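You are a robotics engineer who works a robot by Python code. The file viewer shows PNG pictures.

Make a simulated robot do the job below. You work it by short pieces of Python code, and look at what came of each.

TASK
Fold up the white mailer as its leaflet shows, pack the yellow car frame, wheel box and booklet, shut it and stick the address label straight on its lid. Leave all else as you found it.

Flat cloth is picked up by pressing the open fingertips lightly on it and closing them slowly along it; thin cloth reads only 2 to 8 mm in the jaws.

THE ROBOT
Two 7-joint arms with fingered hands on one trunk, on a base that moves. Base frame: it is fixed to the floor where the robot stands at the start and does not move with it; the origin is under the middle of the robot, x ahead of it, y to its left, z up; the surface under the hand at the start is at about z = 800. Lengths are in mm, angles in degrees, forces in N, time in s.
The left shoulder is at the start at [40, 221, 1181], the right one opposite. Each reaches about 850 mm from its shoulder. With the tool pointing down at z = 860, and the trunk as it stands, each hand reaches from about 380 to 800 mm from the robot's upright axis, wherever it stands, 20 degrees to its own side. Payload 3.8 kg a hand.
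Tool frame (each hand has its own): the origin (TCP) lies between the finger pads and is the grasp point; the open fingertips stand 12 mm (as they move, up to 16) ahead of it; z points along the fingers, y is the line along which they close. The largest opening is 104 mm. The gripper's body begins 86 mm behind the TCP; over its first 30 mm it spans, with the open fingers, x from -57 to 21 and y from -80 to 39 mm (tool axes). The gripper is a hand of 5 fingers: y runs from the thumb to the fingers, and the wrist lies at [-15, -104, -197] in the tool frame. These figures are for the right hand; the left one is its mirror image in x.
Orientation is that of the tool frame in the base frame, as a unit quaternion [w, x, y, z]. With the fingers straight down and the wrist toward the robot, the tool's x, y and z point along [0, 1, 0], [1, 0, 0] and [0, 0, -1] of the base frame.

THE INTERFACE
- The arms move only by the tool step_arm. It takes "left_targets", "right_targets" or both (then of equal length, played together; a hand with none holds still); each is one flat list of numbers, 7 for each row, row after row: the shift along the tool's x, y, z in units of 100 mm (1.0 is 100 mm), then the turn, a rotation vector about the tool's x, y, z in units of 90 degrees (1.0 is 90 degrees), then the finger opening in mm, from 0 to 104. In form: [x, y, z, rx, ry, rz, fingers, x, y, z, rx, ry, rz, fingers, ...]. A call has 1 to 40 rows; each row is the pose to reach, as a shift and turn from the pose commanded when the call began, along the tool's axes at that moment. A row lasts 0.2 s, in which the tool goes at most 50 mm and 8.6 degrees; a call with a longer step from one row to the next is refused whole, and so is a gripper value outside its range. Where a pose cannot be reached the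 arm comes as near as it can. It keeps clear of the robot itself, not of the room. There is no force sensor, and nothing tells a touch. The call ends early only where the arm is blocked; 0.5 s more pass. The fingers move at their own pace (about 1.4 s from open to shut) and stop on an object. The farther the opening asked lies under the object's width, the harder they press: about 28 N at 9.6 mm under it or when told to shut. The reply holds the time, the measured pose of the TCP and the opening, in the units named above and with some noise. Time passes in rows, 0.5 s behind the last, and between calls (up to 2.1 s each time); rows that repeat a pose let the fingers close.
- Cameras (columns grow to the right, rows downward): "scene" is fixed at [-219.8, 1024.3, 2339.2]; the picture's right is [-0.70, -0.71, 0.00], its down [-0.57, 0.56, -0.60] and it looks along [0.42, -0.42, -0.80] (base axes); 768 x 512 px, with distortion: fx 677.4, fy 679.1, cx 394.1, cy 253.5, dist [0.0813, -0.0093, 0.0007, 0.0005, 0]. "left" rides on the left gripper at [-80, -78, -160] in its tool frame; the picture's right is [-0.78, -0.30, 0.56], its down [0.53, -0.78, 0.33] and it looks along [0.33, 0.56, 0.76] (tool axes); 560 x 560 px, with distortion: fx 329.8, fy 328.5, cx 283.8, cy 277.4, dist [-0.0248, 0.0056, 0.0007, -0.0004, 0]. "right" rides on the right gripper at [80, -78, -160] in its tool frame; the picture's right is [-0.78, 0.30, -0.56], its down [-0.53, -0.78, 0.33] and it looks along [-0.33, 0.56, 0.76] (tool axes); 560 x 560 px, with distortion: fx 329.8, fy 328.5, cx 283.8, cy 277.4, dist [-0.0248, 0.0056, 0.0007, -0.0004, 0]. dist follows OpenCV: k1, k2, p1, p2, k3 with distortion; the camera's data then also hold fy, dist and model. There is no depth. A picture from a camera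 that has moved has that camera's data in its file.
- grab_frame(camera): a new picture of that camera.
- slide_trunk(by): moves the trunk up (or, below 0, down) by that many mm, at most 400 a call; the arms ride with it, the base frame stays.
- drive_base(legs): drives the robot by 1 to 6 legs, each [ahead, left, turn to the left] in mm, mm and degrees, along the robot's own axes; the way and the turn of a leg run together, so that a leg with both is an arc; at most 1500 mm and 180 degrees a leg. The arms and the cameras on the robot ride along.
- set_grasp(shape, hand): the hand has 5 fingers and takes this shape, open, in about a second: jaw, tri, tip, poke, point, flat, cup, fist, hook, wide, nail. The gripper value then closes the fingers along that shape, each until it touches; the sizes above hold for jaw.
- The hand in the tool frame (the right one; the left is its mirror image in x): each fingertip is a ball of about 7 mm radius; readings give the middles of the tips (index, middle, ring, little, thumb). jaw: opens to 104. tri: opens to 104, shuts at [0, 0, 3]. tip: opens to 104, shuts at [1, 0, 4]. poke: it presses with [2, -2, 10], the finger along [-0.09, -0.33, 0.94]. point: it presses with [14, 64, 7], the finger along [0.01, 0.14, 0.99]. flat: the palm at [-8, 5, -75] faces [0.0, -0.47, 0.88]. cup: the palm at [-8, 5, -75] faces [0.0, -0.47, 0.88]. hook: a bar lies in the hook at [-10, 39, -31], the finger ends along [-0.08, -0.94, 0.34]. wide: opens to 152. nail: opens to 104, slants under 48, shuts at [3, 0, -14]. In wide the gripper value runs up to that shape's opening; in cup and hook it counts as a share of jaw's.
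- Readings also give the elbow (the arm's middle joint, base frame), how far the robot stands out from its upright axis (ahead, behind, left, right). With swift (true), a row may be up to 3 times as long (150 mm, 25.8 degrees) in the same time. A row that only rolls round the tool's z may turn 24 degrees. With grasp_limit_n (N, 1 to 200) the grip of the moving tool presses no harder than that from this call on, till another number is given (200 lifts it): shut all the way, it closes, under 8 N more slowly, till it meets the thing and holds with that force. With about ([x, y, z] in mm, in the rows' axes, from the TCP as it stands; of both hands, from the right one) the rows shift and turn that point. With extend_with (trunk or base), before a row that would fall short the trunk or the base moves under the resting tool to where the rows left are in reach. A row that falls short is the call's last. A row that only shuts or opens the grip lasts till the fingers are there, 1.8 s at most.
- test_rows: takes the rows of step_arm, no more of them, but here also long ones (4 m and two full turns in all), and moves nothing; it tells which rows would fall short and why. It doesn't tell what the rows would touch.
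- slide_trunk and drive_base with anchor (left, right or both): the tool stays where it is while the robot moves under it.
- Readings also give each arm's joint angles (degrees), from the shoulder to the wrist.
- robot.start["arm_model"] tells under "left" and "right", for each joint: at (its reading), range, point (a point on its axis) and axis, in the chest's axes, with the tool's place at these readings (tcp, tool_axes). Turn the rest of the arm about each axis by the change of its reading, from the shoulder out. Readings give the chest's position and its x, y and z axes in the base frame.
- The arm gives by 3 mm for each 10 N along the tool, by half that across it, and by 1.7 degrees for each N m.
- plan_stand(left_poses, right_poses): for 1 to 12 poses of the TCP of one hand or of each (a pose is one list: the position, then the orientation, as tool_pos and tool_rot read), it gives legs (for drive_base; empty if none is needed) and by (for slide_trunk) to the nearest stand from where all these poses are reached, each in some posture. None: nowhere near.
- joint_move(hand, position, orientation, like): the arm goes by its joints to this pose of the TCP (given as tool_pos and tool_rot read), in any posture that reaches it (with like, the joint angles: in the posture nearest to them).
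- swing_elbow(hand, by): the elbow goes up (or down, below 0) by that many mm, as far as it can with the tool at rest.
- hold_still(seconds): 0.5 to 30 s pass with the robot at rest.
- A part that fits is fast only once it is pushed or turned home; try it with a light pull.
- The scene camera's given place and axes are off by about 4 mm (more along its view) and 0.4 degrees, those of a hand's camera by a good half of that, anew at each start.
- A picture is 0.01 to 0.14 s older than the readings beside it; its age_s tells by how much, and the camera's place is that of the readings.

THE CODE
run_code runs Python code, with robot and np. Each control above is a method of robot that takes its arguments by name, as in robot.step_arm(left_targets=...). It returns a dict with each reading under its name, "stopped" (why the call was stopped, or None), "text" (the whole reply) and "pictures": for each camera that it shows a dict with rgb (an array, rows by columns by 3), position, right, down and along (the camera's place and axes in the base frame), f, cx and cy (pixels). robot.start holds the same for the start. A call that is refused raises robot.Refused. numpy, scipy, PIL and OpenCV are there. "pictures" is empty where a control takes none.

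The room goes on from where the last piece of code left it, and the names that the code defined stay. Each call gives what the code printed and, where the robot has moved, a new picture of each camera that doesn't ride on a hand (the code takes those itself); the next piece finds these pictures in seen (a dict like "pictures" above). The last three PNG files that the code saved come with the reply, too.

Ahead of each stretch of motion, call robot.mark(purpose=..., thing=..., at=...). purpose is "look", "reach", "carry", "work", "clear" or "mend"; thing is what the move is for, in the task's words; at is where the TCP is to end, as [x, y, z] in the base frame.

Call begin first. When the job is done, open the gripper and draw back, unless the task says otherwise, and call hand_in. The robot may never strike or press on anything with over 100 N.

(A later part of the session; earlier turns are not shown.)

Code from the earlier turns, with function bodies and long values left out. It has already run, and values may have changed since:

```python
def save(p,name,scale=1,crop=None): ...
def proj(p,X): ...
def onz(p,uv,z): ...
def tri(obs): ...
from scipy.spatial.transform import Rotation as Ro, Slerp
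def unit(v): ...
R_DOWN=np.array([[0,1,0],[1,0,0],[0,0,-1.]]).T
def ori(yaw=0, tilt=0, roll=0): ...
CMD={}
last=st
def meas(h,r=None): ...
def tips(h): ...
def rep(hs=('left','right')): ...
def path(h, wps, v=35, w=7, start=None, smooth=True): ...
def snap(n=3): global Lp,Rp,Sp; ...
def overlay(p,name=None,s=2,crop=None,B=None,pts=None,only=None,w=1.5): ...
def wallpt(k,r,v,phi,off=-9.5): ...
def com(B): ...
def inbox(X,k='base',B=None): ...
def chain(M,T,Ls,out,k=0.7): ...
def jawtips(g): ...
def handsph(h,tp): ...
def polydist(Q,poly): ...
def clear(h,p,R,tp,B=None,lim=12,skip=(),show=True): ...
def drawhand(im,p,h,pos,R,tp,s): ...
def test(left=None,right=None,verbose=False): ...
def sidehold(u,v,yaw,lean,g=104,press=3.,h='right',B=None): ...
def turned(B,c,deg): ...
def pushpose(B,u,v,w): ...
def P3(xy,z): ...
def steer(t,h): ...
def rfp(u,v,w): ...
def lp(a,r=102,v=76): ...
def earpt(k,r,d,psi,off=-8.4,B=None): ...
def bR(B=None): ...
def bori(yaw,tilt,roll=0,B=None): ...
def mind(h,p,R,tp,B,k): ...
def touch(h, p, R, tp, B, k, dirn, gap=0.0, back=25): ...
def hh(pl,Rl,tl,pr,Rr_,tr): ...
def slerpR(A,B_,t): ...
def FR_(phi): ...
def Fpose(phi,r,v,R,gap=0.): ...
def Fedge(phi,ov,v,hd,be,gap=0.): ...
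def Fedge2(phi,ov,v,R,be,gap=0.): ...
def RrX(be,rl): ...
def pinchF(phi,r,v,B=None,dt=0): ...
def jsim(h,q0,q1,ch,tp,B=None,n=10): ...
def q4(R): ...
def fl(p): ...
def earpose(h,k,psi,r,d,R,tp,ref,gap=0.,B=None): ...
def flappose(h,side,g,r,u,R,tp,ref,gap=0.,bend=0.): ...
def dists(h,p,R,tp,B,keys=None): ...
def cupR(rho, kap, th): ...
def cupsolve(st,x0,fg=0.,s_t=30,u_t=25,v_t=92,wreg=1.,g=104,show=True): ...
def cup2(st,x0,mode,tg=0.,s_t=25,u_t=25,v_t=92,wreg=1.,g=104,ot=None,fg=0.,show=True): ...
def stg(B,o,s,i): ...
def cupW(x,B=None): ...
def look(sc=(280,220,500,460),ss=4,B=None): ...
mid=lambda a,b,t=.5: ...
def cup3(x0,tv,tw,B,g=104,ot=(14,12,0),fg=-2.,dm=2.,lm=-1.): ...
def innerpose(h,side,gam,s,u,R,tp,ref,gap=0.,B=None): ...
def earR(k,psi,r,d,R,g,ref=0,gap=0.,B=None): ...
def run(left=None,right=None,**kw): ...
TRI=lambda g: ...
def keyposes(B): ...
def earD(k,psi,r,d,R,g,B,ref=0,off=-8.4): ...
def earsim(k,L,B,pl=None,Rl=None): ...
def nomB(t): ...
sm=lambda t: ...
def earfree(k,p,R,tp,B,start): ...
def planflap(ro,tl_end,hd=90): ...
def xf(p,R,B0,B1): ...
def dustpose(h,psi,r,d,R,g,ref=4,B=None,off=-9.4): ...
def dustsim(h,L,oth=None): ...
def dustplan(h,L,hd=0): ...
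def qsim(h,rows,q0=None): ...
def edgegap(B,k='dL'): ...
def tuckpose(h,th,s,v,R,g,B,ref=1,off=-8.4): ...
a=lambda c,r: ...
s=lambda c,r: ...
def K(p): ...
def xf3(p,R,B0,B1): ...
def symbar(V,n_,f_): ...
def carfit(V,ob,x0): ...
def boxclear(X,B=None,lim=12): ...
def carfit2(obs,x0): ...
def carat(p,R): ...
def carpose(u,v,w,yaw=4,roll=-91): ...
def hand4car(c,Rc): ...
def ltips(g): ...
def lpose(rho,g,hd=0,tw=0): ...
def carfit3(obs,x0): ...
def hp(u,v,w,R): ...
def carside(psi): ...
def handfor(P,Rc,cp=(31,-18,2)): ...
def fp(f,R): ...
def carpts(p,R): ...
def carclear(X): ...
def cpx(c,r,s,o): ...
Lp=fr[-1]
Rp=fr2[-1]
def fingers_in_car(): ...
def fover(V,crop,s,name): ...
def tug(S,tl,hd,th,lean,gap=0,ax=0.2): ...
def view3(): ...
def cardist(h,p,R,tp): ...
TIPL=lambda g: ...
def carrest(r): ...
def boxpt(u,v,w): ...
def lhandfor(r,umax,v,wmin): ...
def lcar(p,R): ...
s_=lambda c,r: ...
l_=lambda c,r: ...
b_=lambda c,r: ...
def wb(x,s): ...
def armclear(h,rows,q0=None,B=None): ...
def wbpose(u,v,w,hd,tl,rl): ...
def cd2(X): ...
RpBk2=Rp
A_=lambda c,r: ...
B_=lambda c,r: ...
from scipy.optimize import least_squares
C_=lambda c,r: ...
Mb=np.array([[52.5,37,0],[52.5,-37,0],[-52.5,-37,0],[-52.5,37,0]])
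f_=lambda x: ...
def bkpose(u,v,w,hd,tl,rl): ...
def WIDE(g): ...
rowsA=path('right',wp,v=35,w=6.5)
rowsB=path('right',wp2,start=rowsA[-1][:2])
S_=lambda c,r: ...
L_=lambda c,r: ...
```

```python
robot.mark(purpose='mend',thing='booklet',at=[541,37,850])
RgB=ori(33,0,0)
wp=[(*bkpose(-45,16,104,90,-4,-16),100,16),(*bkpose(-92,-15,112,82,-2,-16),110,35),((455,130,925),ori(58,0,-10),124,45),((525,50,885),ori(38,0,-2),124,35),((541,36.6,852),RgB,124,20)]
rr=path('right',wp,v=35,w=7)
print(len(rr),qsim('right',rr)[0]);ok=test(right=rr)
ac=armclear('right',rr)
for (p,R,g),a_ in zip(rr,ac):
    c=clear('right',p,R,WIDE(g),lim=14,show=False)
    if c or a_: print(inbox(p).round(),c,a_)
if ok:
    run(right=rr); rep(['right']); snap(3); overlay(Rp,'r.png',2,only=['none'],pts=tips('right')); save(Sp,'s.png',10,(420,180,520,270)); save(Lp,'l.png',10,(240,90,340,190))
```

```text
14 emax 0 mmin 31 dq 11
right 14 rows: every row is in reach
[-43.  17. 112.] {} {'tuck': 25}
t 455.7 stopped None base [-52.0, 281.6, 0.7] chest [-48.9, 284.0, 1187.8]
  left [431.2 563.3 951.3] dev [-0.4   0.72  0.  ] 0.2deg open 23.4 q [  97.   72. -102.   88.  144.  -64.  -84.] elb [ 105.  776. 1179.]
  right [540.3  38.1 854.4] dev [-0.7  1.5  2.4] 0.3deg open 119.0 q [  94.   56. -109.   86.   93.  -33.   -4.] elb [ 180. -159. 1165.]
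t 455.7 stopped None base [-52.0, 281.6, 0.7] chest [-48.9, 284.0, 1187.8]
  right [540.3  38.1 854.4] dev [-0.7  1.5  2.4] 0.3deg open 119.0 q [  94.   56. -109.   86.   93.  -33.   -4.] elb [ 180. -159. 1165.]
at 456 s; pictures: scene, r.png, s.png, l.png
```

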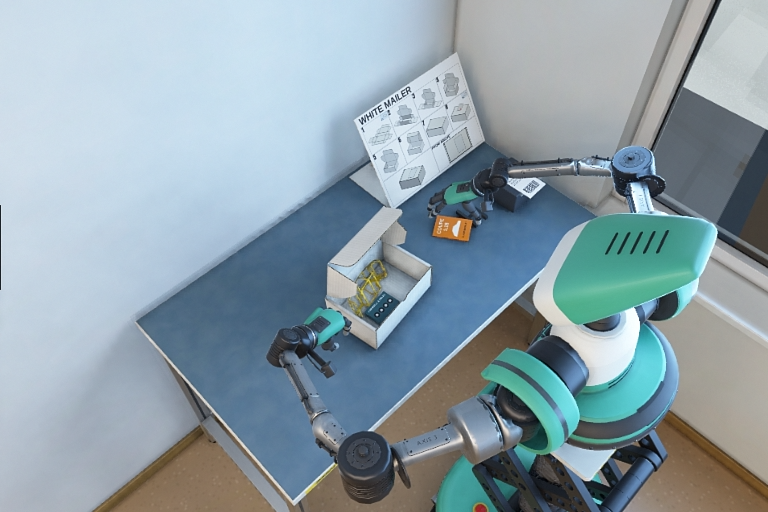

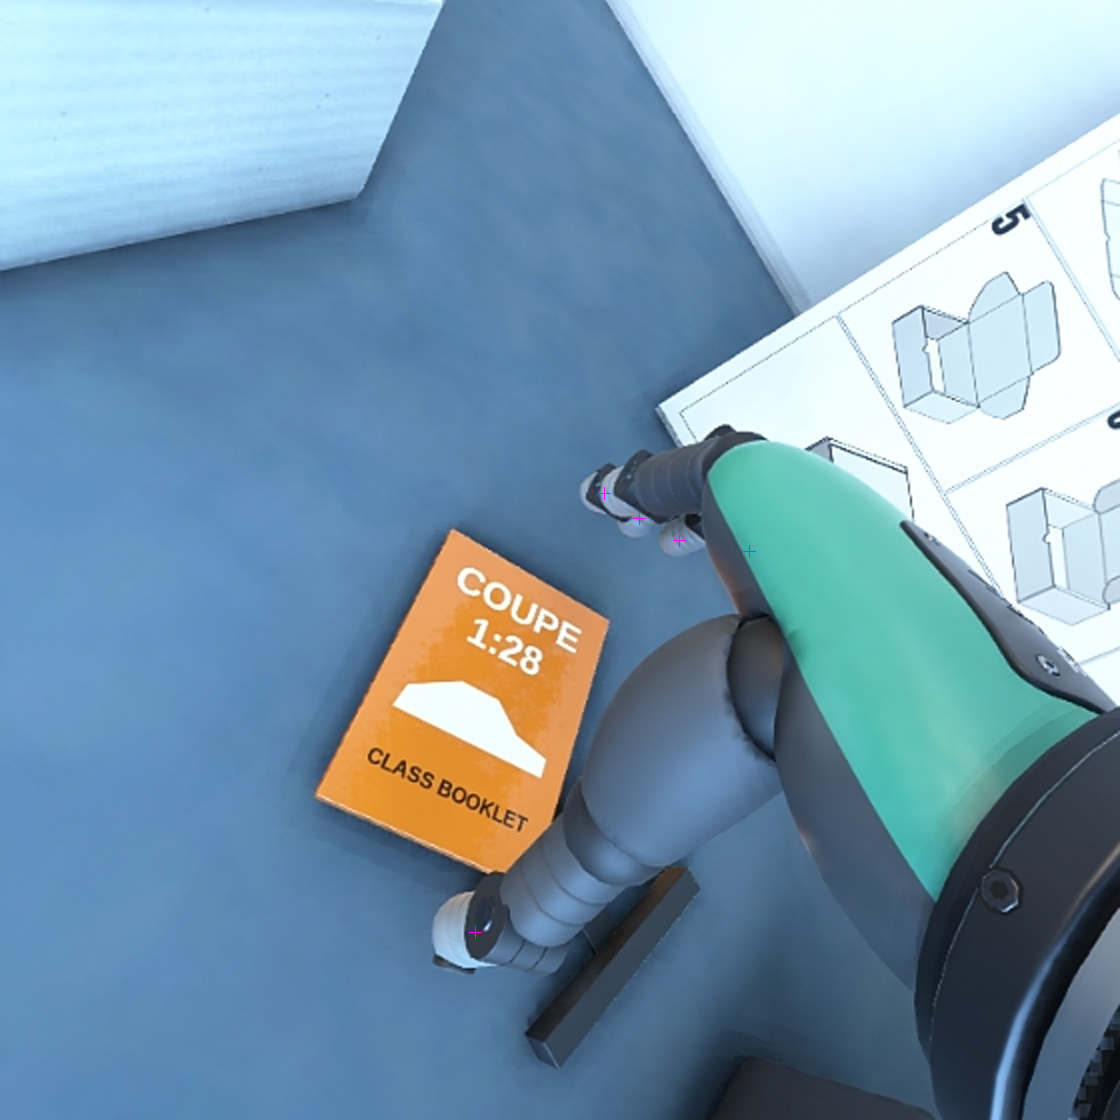

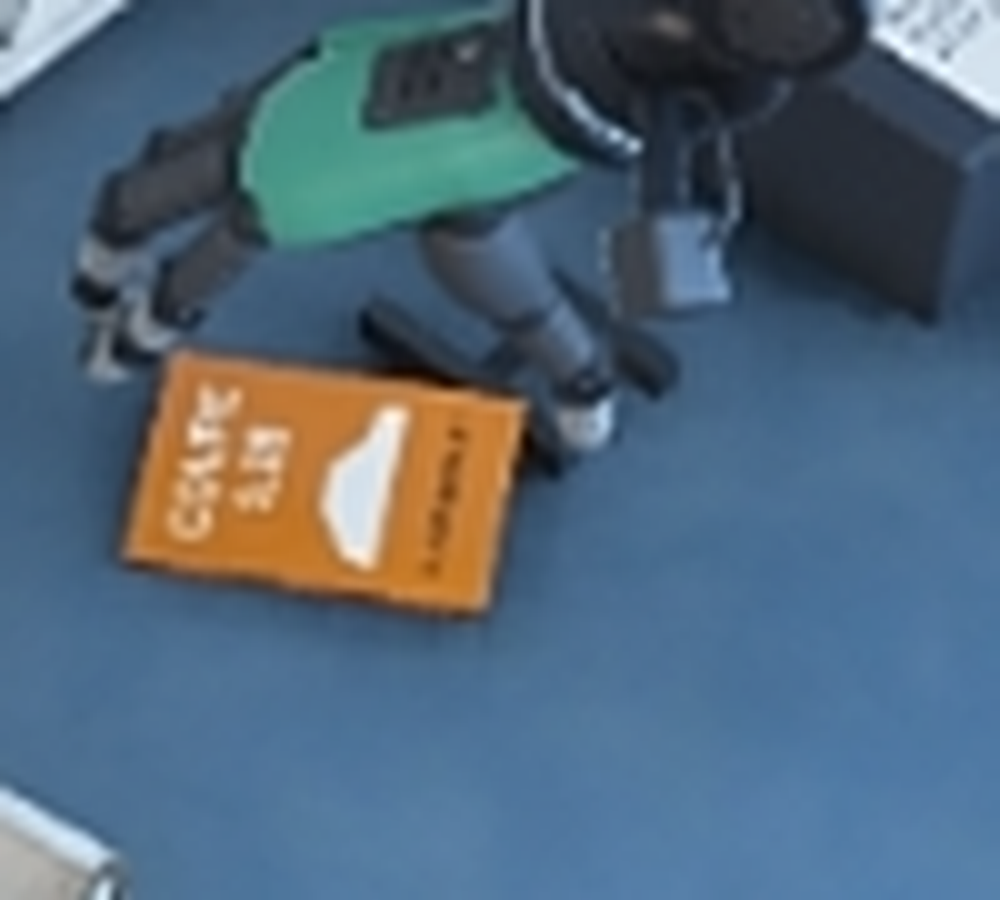

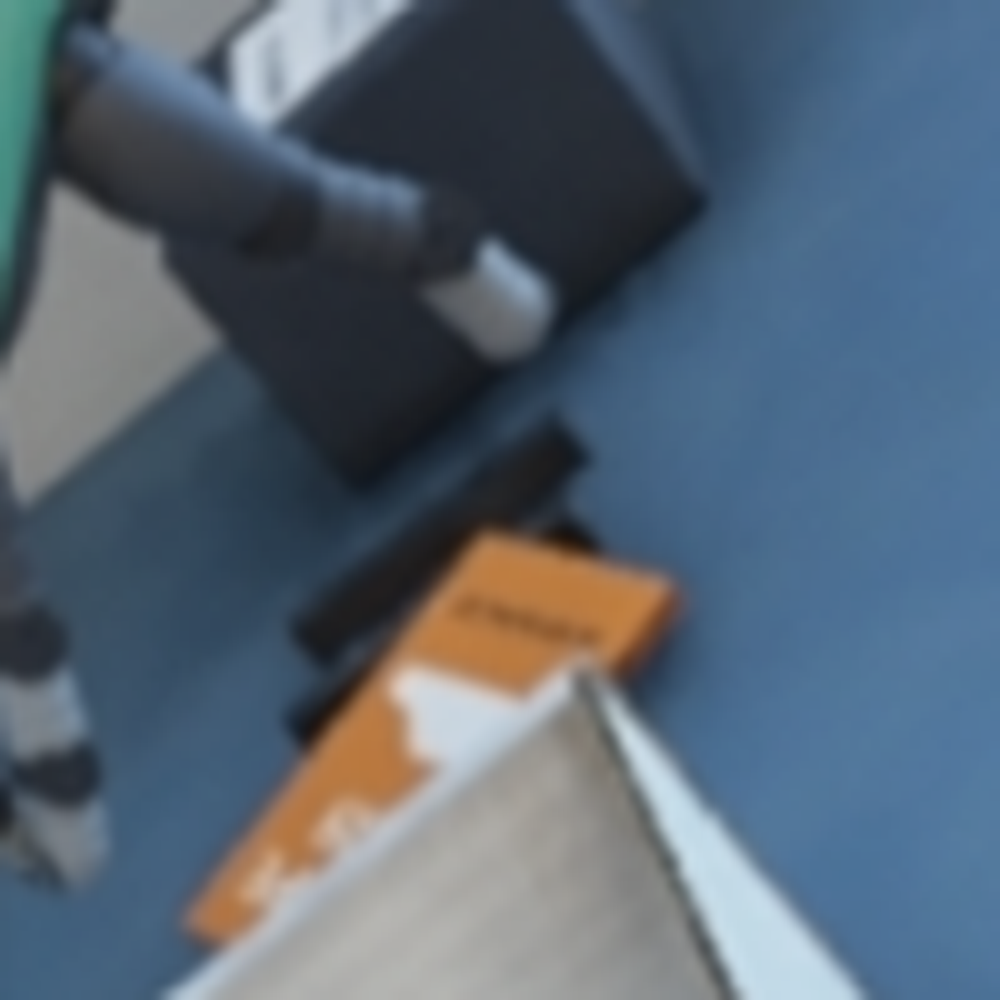

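```python
save(Rp,'r.png',6,(145,255,315,445))
ref=onz(RpBk2,[A_(97,878),A_(511,99),A_(928,392),A_(314,627),A_(712,846),A_(728,792),A_(514,558),A_(358,566)],815.7)
c0=(ref[0]+ref[2])/2; Mk=ref-c0; print(Mk.round(1))
uv=np.array([C_(318,795),C_(454,530),C_(608,620),C_(393,705),C_(541,778),C_(544,761),C_(464,681),C_(408,684)])
f_=lambda x:(proj(Rp,Mk@Ro.from_rotvec(x[3:]).as_matrix().T+x[:3])-uv).ravel()
r_=least_squares(f_,[541,36,810,0,0,.57]);print(r_.x[:3],np.degrees(r_.x[3:]),f_(r_.x).round(1))
print((Mb@Ro.from_rotvec(r_.x[3:]).as_matrix().T+r_.x[:3]).round(1))
print(onz(Rp,[C_(527,1037),C_(546,1043),C_(688,868),C_(668,868)],812), onz(Rp,[C_(557,1067),C_(700,887)],800))
```

```text
[[-52.3  37.2   0. ]
 [ 52.6  37.2   0. ]
 [ 52.3 -37.2   0. ]
 [-19.5  28.7   0. ]
 [-19.5 -29.1   0. ]
 [-12.7 -28.6   0. ]
 [ -0.7  10.3   0. ]
 [-11.   27.3   0. ]]
[543.7   39.21 809.28] [-4.92  1.24 32.64] [ 0.6 -0.7 -0.3 -0.8  0.2  0.6 -0.1  0.5 -0.2  0.5  0.6 -0.5 -0.5  0.  -0.3  0.5]
[[567.9  98.5 804.2]
 [607.9  36.4 809.7]
 [519.5 -20.  814.4]
 [479.5  42.  808.8]]
[[495.72 -54.36 812.  ]
 [499.77 -60.4  812.  ]
 [579.25 -59.63 812.  ]
 [571.21 -53.38 812.  ]] [[503.02 -75.98 800.  ]
 [588.41 -76.2  800.  ]]
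at 456 s; pictures: r.png
```

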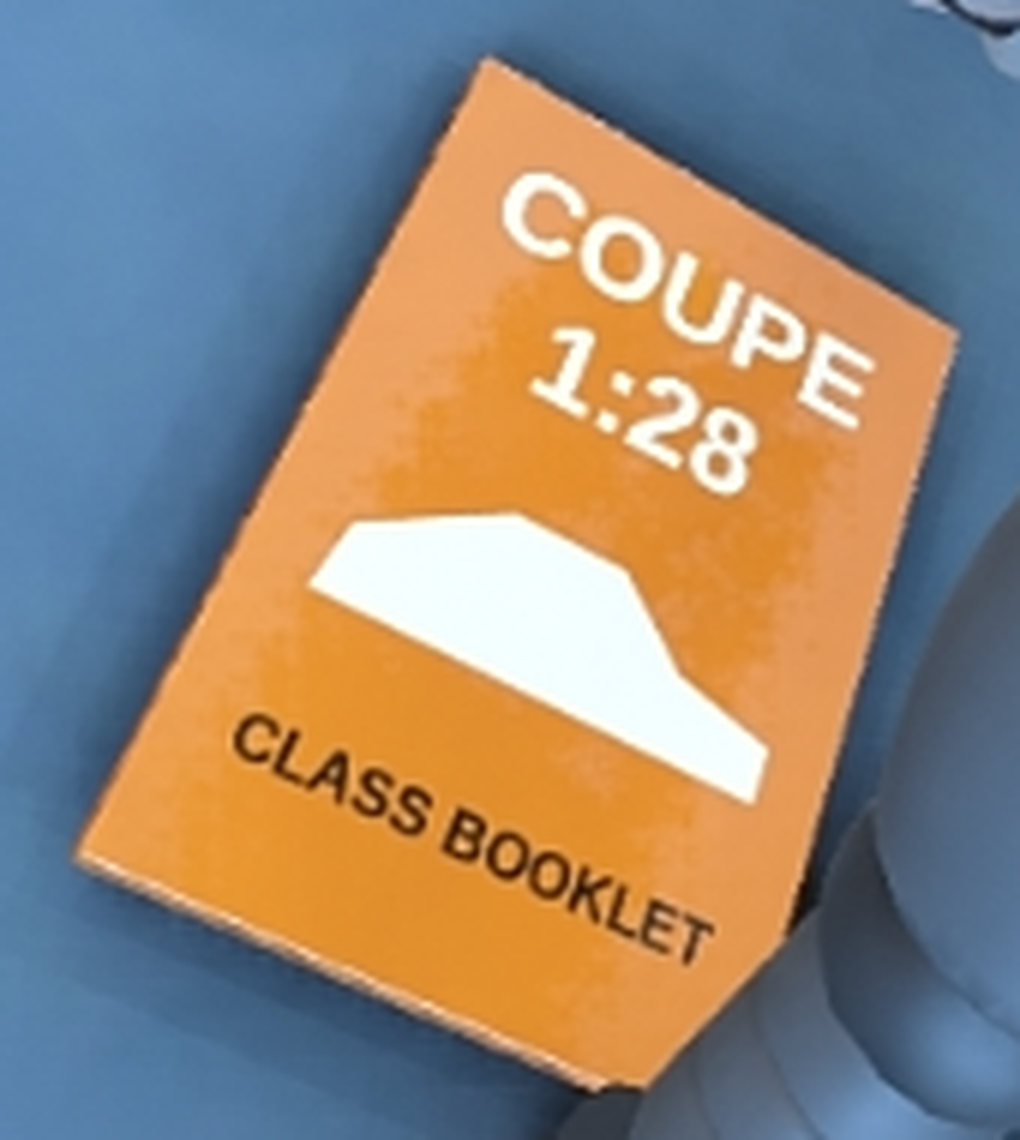

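```python
robot.mark(purpose='mend',thing='booklet',at=[546,35,810])
hd=32.6;RgB=ori(hd,0,0);e_r=np.array([np.sin(np.radians(hd)),-np.cos(np.radians(hd)),0])
tgt=np.array([543.0,38.3,810.3])+5*e_r
off=np.array([-0.5,1.5,2.0])
rows=path('right',[(tgt-off+[0,0,14],RgB,119,14),(tgt-off,RgB,117,7)],v=10)
rows+=[rows[-1]]
run(right=rows); rep(['right']); print(last['right_fingertips']); print(tips('right'),tgt)
snap(2); overlay(Rp,'r.png',3,(140,200,400,500),only=['none'],pts=tips('right'));save(Lp,'l.png',10,(240,90,340,190))
```

```text
t 457.3 stopped None base [-52.0, 281.6, 0.7] chest [-48.8, 284.0, 1187.8]
  left [431.2 563.3 951. ] dev [-0.4   0.72 -0.3 ] 0.2deg open 23.4 q [  97.   72. -102.   88.  144.  -64.  -84.] elb [ 105.  776. 1179.]
  right [544.8  33.5 807. ] dev [-1.39  0.91 -1.3 ] 0.3deg open 115.1 q [  87.   53. -108.   80.   95.  -28.   -8.] elb [ 191. -150. 1143.]
t 457.3 stopped None base [-52.0, 281.6, 0.7] chest [-48.8, 284.0, 1187.8]
  right [544.8  33.5 807. ] dev [-1.39  0.91 -1.3 ] 0.3deg open 115.1 q [  87.   53. -108.   80.   95.  -28.   -8.] elb [ 191. -150. 1143.]
[[5.6, 62.9, 0.6], [-10.8, 65.7, 0.0], [-28.2, 66.2, -3.8], [-42.5, 63.2, -24.0], [0.0, -66.2, -2.6]]
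[[594.83  72.03 806.53]
 [606.01  59.71 807.05]
 [615.79  45.28 810.75]
 [620.98  31.5  830.87]
 [488.98  -2.1  809.5 ]] [545.69  34.09 810.3 ]
at 457 s; pictures: scene, r.png, l.png
```

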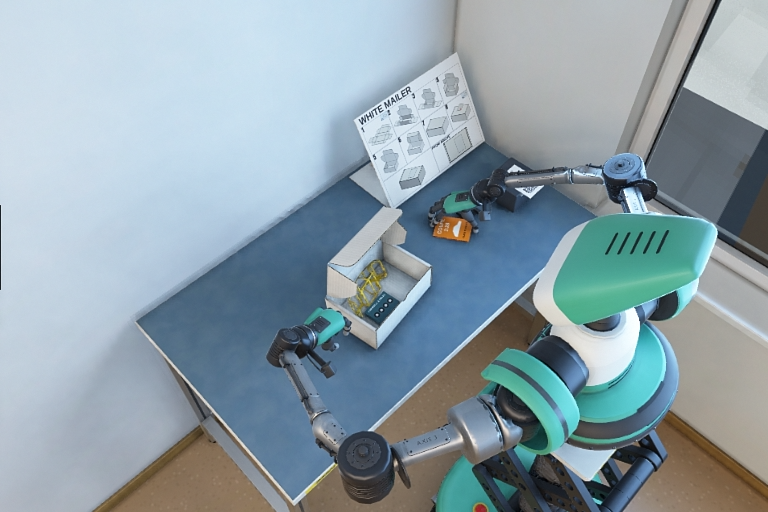

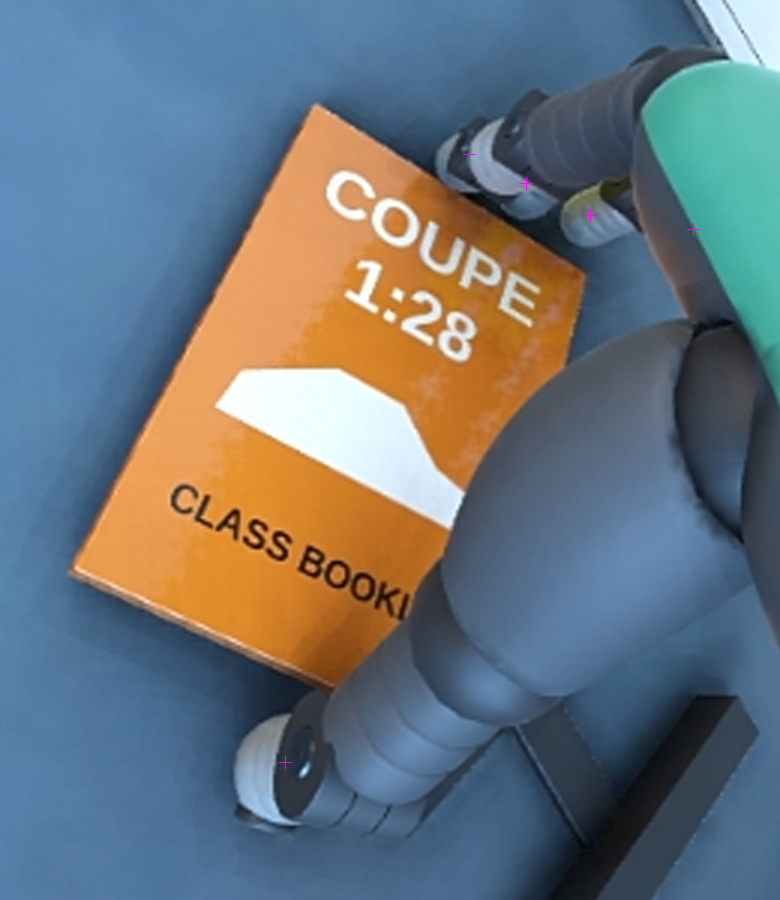

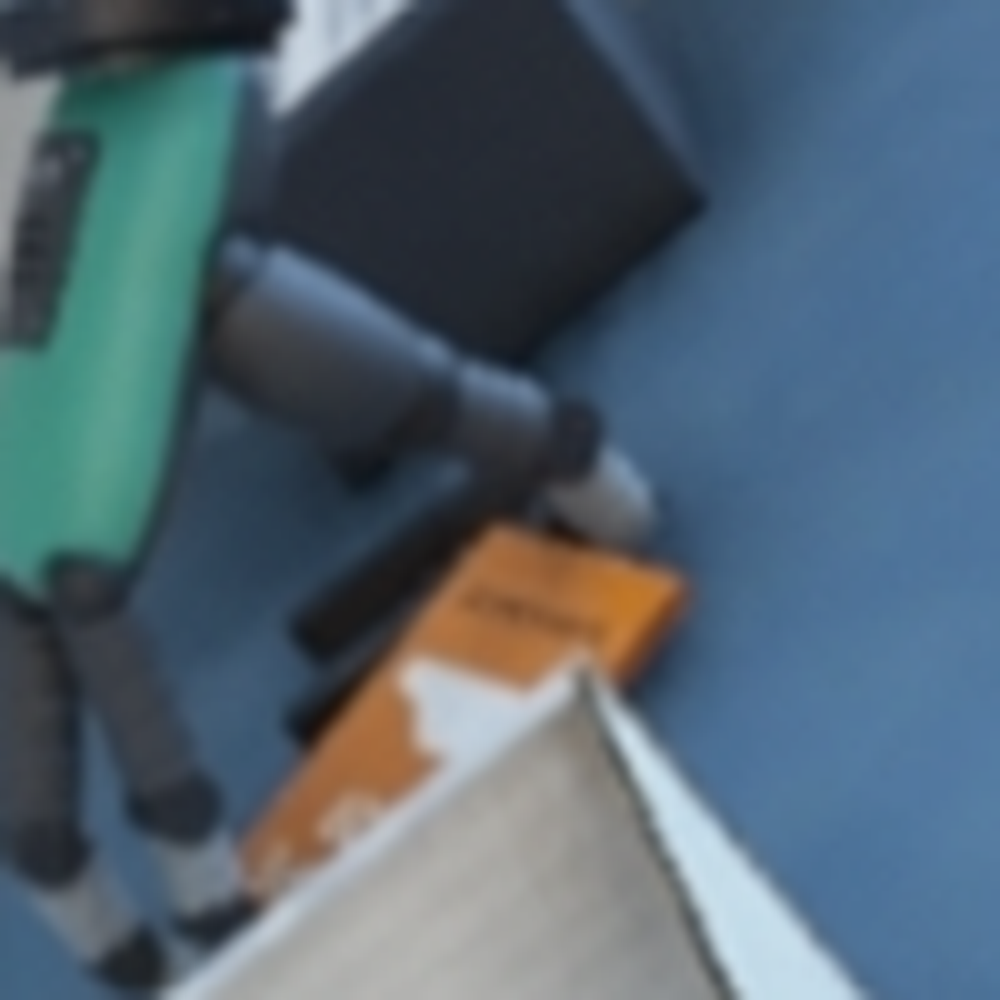

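```python
p0=CMD['right'][0]
rows=[(p0+[0,0,dz],RgB,g) for dz,g in ((0.3,112),(0.8,108),(1.2,104),(1.5,98),(1.5,94),(1.5,94))]
run(right=rows,grasp_limit_n=7); rep(['right']); print(last['right_fingertips']); print(tips('right'))
snap(2); overlay(Rp,'r.png',3,(140,200,400,500),only=['none'],pts=tips('right'));save(Lp,'l.png',10,(240,90,340,190))
```

```text
t 459.0 stopped None base [-52.0, 281.6, 0.7] chest [-48.8, 284.0, 1187.8]
  left [431.2 563.3 951. ] dev [-0.4   0.72 -0.3 ] 0.2deg open 23.4 q [  97.   72. -102.   88.  144.  -64.  -84.] elb [ 105.  776. 1179.]
  right [545.8  34.1 809.3] dev [-0.39  1.51 -0.5 ] 0.3deg open 111.5 q [  88.   53. -108.   79.   95.  -29.   -8.] elb [ 191. -150. 1143.]
t 459.0 stopped None base [-52.0, 281.6, 0.7] chest [-48.8, 284.0, 1187.8]
  right [545.8  34.1 809.3] dev [-0.39  1.51 -0.5 ] 0.3deg open 111.5 q [  88.   53. -108.   79.   95.  -29.   -8.] elb [ 191. -150. 1143.]
[[6.4, 57.3, 2.8], [-10.8, 62.3, 1.2], [-27.8, 56.4, -0.9], [-43.1, 53.8, -17.2], [0.0, -59.4, -0.2]]
[[590.67  70.31 806.52]
 [604.14  58.48 808.04]
 [608.3   40.97 810.07]
 [614.38  26.61 826.3 ]
 [495.71   2.17 809.51]]
at 459 s; pictures: scene, r.png, l.png
```

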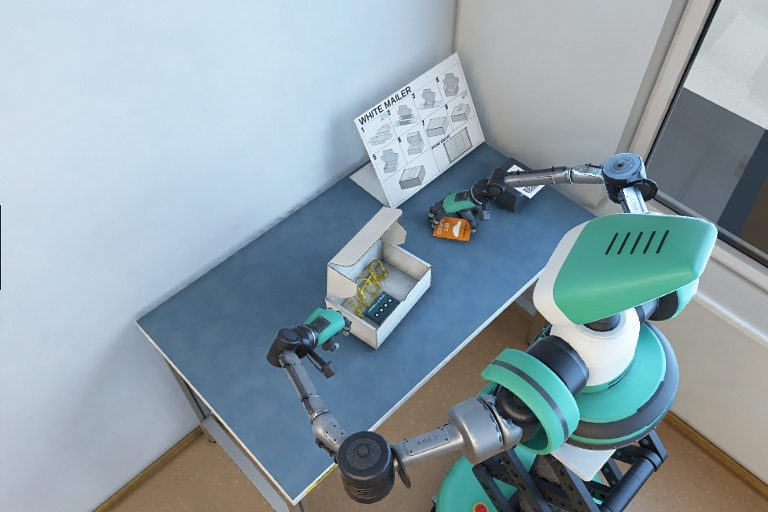

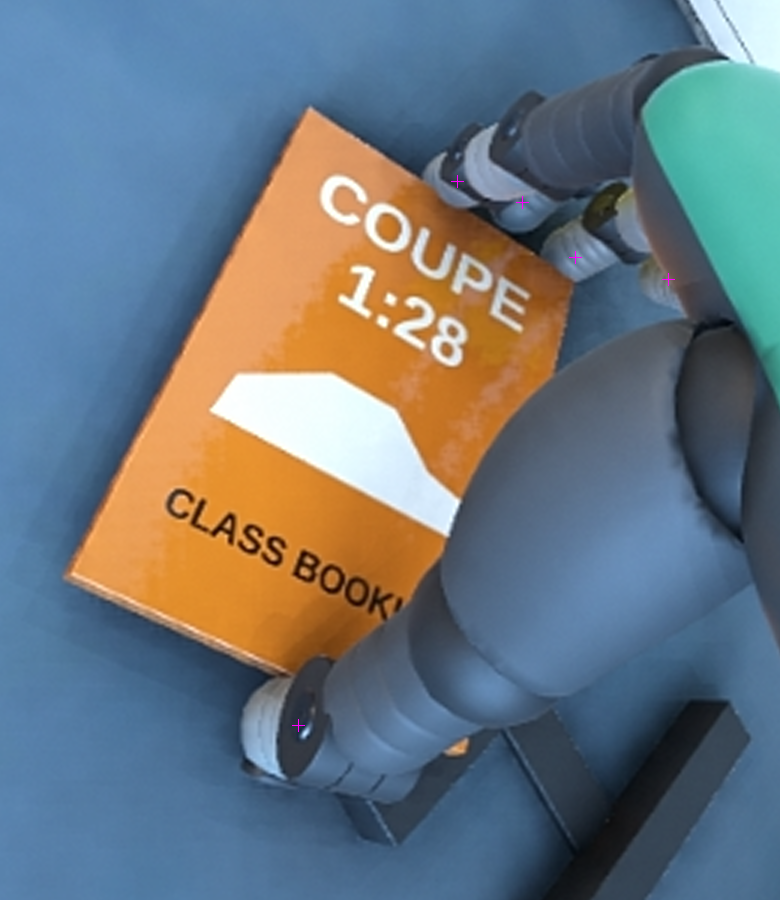

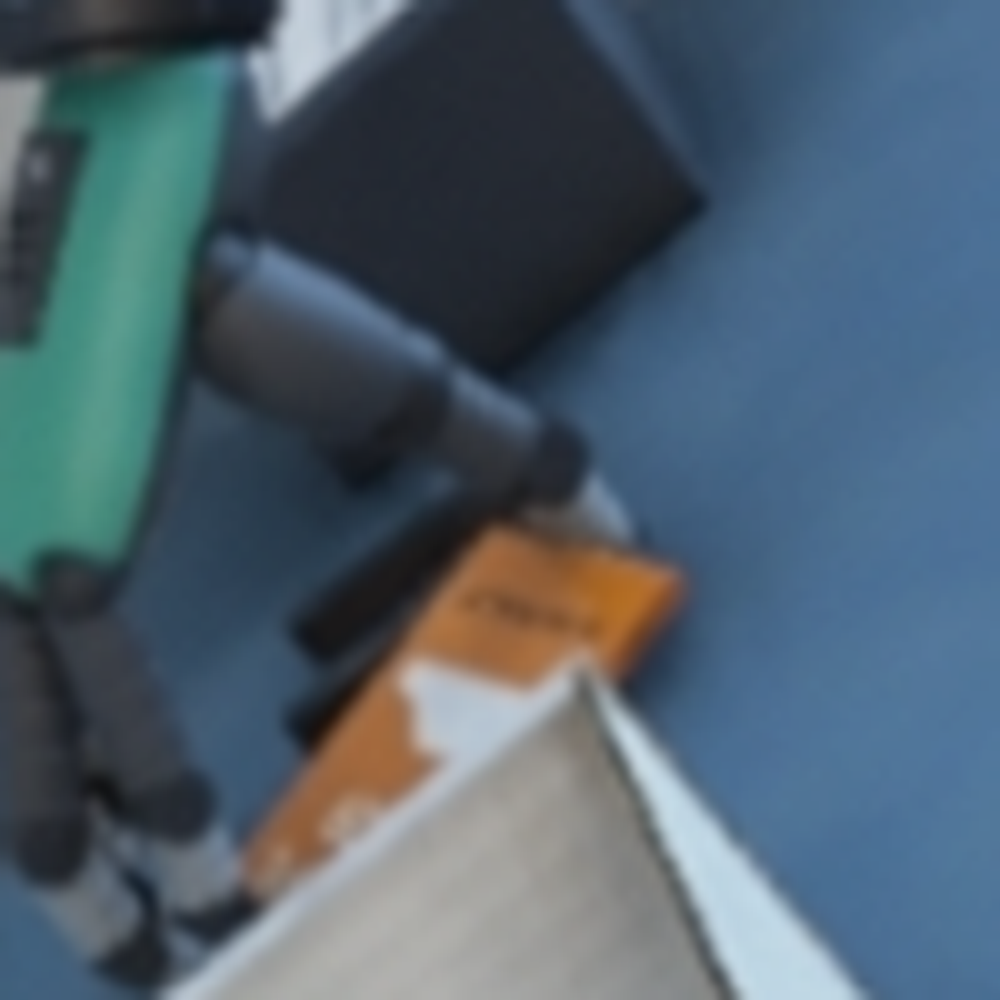

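```python
def bkfit(p,pix,idx,x0=None):
    p_,R_=meas('right'); uv=np.array(pix)
    R0=R_@R_DOWN.T
    f_=lambda x:(proj(p,Mk[idx]@(Ro.from_rotvec(x[3:]).as_matrix()@R0).T+x[:3])-uv).ravel()
    r_=least_squares(f_,[*p_,0,0,0]);X=Mb@(Ro.from_rotvec(r_.x[3:]).as_matrix()@R0).T+r_.x[:3]
    print('res',np.abs(f_(r_.x)).max().round(2),'tool',((X-p_)@R_).round(1).tolist());return (X-p_)@R_
D_=lambda c,r: cpx(c,r,3,(140,200))
bkfit(Rp,[D_(68,574),D_(310,107),D_(574,281),D_(210,413),D_(330,373),D_(236,374)],[0,1,2,3,6,7])
robot.mark(purpose='carry',thing='booklet',at=list(boxpt(-29,14,24)))
p0=CMD['right'][0]
rows=path('right',[(p0+[0,0,8],RgB,94,3),(p0+[-2,4,25],RgB,94,8)])
run(right=rows); rep(['right']); print(last['right_fingertips'])
snap(2); overlay(Rp,'r.png',3,(140,200,400,500),only=['none'],pts=tips('right'));save(Lp,'l.png',10,(240,90,340,190))
```

```text
res 0.83 tool [[44.4, 51.1, 3.5], [-29.4, 50.2, -0.8], [-27.7, -54.5, -8.6], [46.2, -53.6, -4.4]]
t 460.5 stopped None base [-52.0, 281.6, 0.7] chest [-48.7, 284.1, 1187.8]
  left [431.2 563.3 950.9] dev [-0.4   0.72 -0.4 ] 0.2deg open 23.4 q [  97.   72. -102.   88.  144.  -64.  -84.] elb [ 105.  776. 1179.]
  right [544.7  38.7 833.3] dev [ 0.51  2.11 -1.5 ] 0.3deg open 106.5 q [  90.   54. -107.   83.   93.  -31.   -5.] elb [ 183. -156. 1151.]
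t 460.5 stopped None base [-52.0, 281.6, 0.7] chest [-48.7, 284.1, 1187.8]
  right [544.7  38.7 833.3] dev [ 0.51  2.11 -1.5 ] 0.3deg open 106.5 q [  90.   54. -107.   83.   93.  -31.   -5.] elb [ 183. -156. 1151.]
[[6.4, 57.3, 2.8], [-10.6, 59.8, 2.5], [-27.5, 57.4, 1.1], [-42.3, 50.5, -15.1], [-0.7, -60.0, 0.2]]
at 460 s; pictures: scene, r.png, l.png
```

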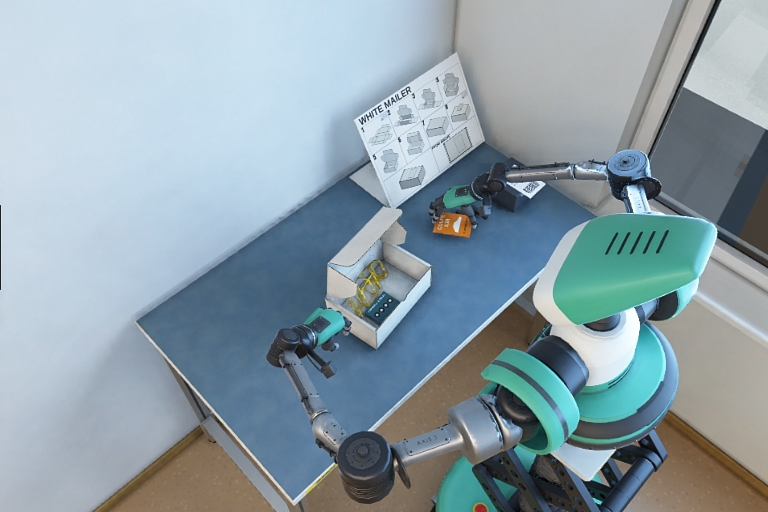

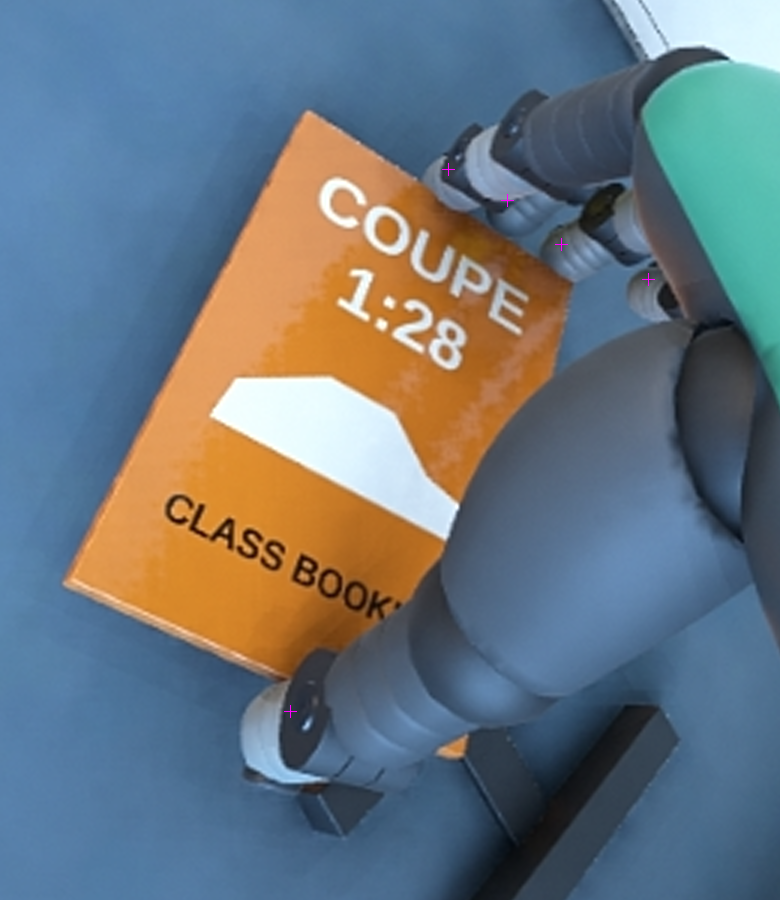

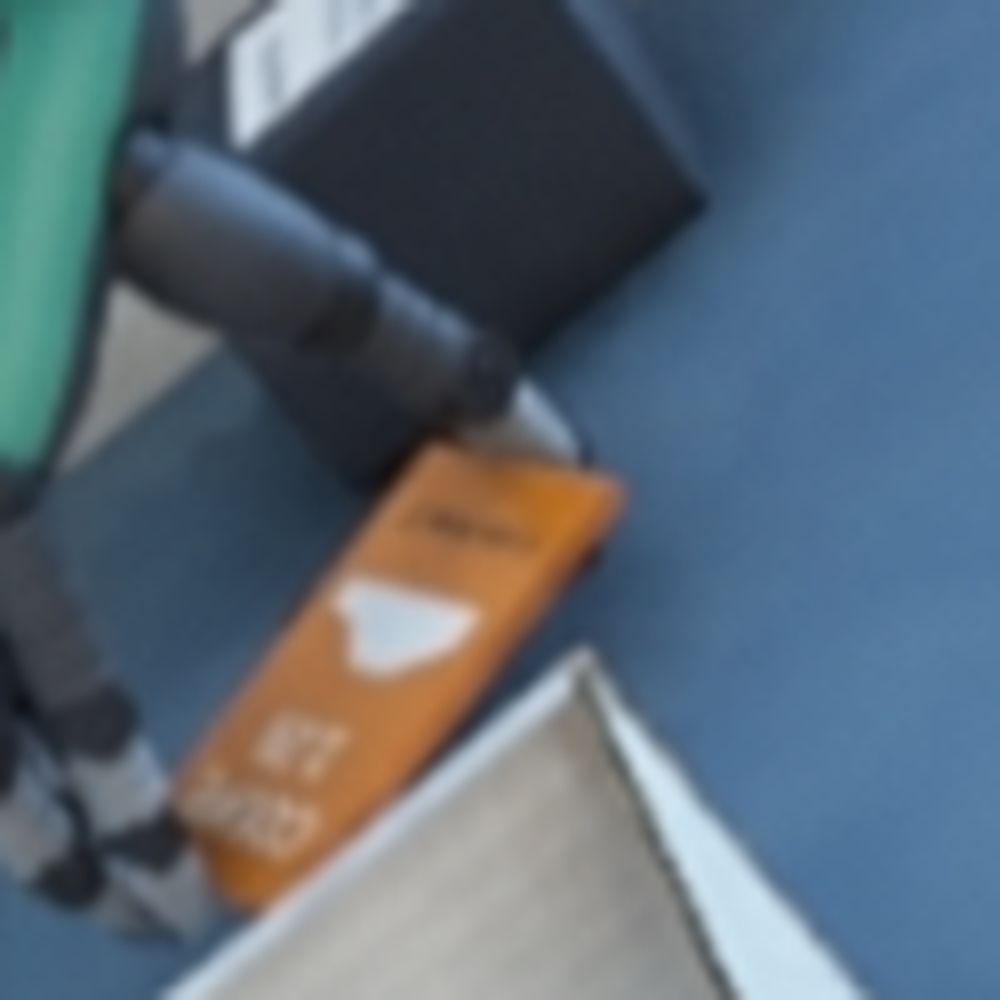

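```python
Xt=bkfit(Rp,[D_(65,579),D_(308,111),D_(574,283),D_(210,417),D_(330,377),D_(235,379)],[0,1,2,3,6,7])
n_=np.cross(Xt[0]-Xt[1],Xt[0]-Xt[3]);n_=unit(n_)*np.sign(n_[2])
bkT=np.array([Xt[3]+(Xt[0]-Xt[3])*i+(Xt[2]-Xt[3])*j+n_*k for i in np.linspace(0,1,8) for j in np.linspace(0,1,6) for k in (0,4.2)])
wp=[((520,70,880),ori(44,0,-5),94,28),((450,150,925),ori(66,0,-12),94,38),(*bkpose(-95,-15,108,82,-2,-15),94,38),(*bkpose(-46,18,98,90,-4,-16),94,25),(*bkpose(-34,18,80,90,-4,-16),94,12)]
rowsA=path('right',wp,v=35,w=6.5)
wp2=[(*bkpose(-34,18,30,90,-4,-15),94,16),(*bkpose(-34,18,10,90,-3,-14),94,8)]
rowsB=path('right',wp2,start=rowsA[-1][:2])
rr=rowsA+rowsB
print(len(rowsA),len(rowsB),qsim('right',rr)[0]);test(right=rr)
ac=armclear('right',rr)
for (p,R,g),a_ in zip(rr,ac): print(inbox(p).round(),carclear(bkT@R.T+p),clear('right',p,R,WIDE(101),lim=18,show=False),a_, inbox(p+R@[-42,50,-15]).round())
```

```text
res 1.22 tool [[41.7, 48.1, 2.9], [-32.1, 47.1, -2.2], [-30.0, -57.6, -10.9], [43.9, -56.5, -5.8]]
15 6 emax 0 mmin 32 dq 8
right 21 rows: every row is in reach
[ -26. -306.   54.] {} {} {} [  38. -318.   71.]
[ -34. -289.   74.] {} {} {} [  30. -295.   93.]
[ -48. -266.   88.] {} {} {} [  16. -265.  108.]
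[ -64. -241.  101.] {} {} {} [  -1. -233.  122.]
[ -79. -216.  113.] {} {} {} [ -18. -200.  136.]
[ -92. -189.  124.] {} {} {} [ -33. -167.  147.]
[ -91. -151.  125.] {} {} {} [ -35. -124.  148.]
[ -91. -114.  125.] {} {} {} [-37. -81. 149.]
[-90. -76. 126.] {} {} {} [-39. -39. 150.]
[-89. -39. 127.] {} {} {} [-42.   3. 150.]
[-83.  -8. 126.] {} {} {} [-40.  38. 150.]
[-63.   6. 123.] {'F': 20} {} {} [-23.  54. 146.]
[-43.  20. 120.] {'F': 11} {'dL': ('little2', 12)} {} [ -6.  71. 143.]
[-34.  23. 111.] {'F': 10} {'dL': ('little2', 9)} {'tuck': 19} [  3.  74. 134.]
[-28.  23. 101.] {'F': 12} {'dL': ('ring2', 6)} {'tuck': 9} [  9.  74. 124.]
[-28.  23.  86.] {'F': 9} {'dL': ('ring1', 12)} {'tuck': 6} [  9.  74. 108.]
[-28.  23.  70.] {'F': 9} {'dL': ('little1', 16)} {'tuck': 8} [10. 74. 92.]
[-28.  23.  55.] {'F': 8} {} {'tuck': 15} [10. 74. 77.]
[-28.  23.  45.] {'base': 25, 'F': 8} {'F': ('thenar', 17)} {'tuck': 21, 'dR': 21} [10. 74. 67.]
[-28.  23.  37.] {'base': 17, 'F': 8} {'F': ('thenar', 14)} {'dR': 14} [10. 74. 59.]
[-28.  23.  29.] {'base': 10, 'F': 8} {'base': ('index3', 14), 'F': ('thenar', 13), 'table': ('index3', 17)} {'dR': 8} [10. 73. 51.]
at 460 s; pictures: scene
```

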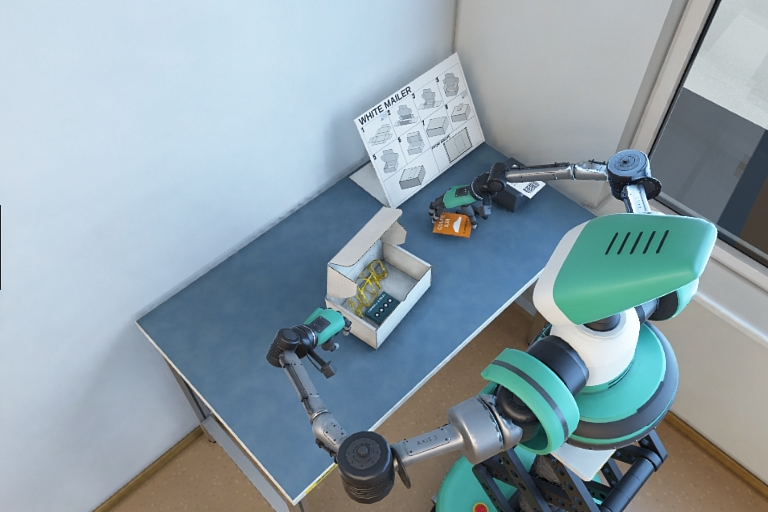

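```python
bkT=bkT+[2.4,3,1]
wp=[((520,70,880),ori(44,0,-5),94,28),((450,150,925),ori(66,0,-12),94,38),(*bkpose(-95,-20,106,82,-2,-16),94,38),(*bkpose(-46,10,96,90,-4,-18),94,25),(*bkpose(-33,12,80,90,-4,-18),94,12)]
rowsA=path('right',wp,v=35,w=6.5)
ac=armclear('right',rowsA)
for (p,R,g),a_ in list(zip(rowsA,ac))[-5:]: print(inbox(p).round(),carclear(bkT@R.T+p),clear('right',p,R,WIDE(101),lim=18,show=False),a_)
if test(right=rowsA):
    run(right=rowsA); rep(['right']);print(last['right_fingertips'])
    snap(2); RpIn=Rp; overlay(Rp,'r.png',2,only=['F','iL','iR','base']); save(Lp,'l.png',4,(180,120,420,380)); save(Sp,'s.png',5,(300,190,470,360))
```

```text
[-82. -16. 127.] {} {} {}
[-62.  -4. 124.] {'F': 18} {} {}
[-42.   9. 121.] {'F': 9} {} {}
[-32.  13. 113.] {'F': 11} {'dL': ('ring2', 15)} {'tuck': 23}
[-25.  14. 105.] {'F': 14} {'dL': ('ring2', 13)} {'tuck': 14}
right 15 rows: every row is in reach
t 463.9 stopped None base [-52.0, 281.6, 0.7] chest [-49.9, 282.8, 1184.6]
  left [431.3 563.4 951.1] dev [-0.3   0.82 -0.2 ] 0.2deg open 23.4 q [  97.   72. -102.   88.  144.  -64.  -83.] elb [ 103.  775. 1175.]
  right [481.6 368.2 905.5] dev [-1.74  1.08 -0.36] 0.3deg open 107.3 q [  94.   19. -100.   82.   99.  -42.  -46.] elb [ 279.   -3. 1167.]
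t 463.9 stopped None base [-52.0, 281.6, 0.7] chest [-49.9, 282.8, 1184.6]
  right [481.6 368.2 905.5] dev [-1.74  1.08 -0.36] 0.3deg open 107.3 q [  94.   19. -100.   82.   99.  -42.  -46.] elb [ 279.   -3. 1167.]
[[6.1, 55.7, 4.2], [-10.6, 59.8, 2.5], [-27.3, 56.5, -0.2], [-41.2, 51.2, -15.2], [-0.7, -60.0, 0.2]]
at 464 s; pictures: scene, r.png, l.png, s.png
```

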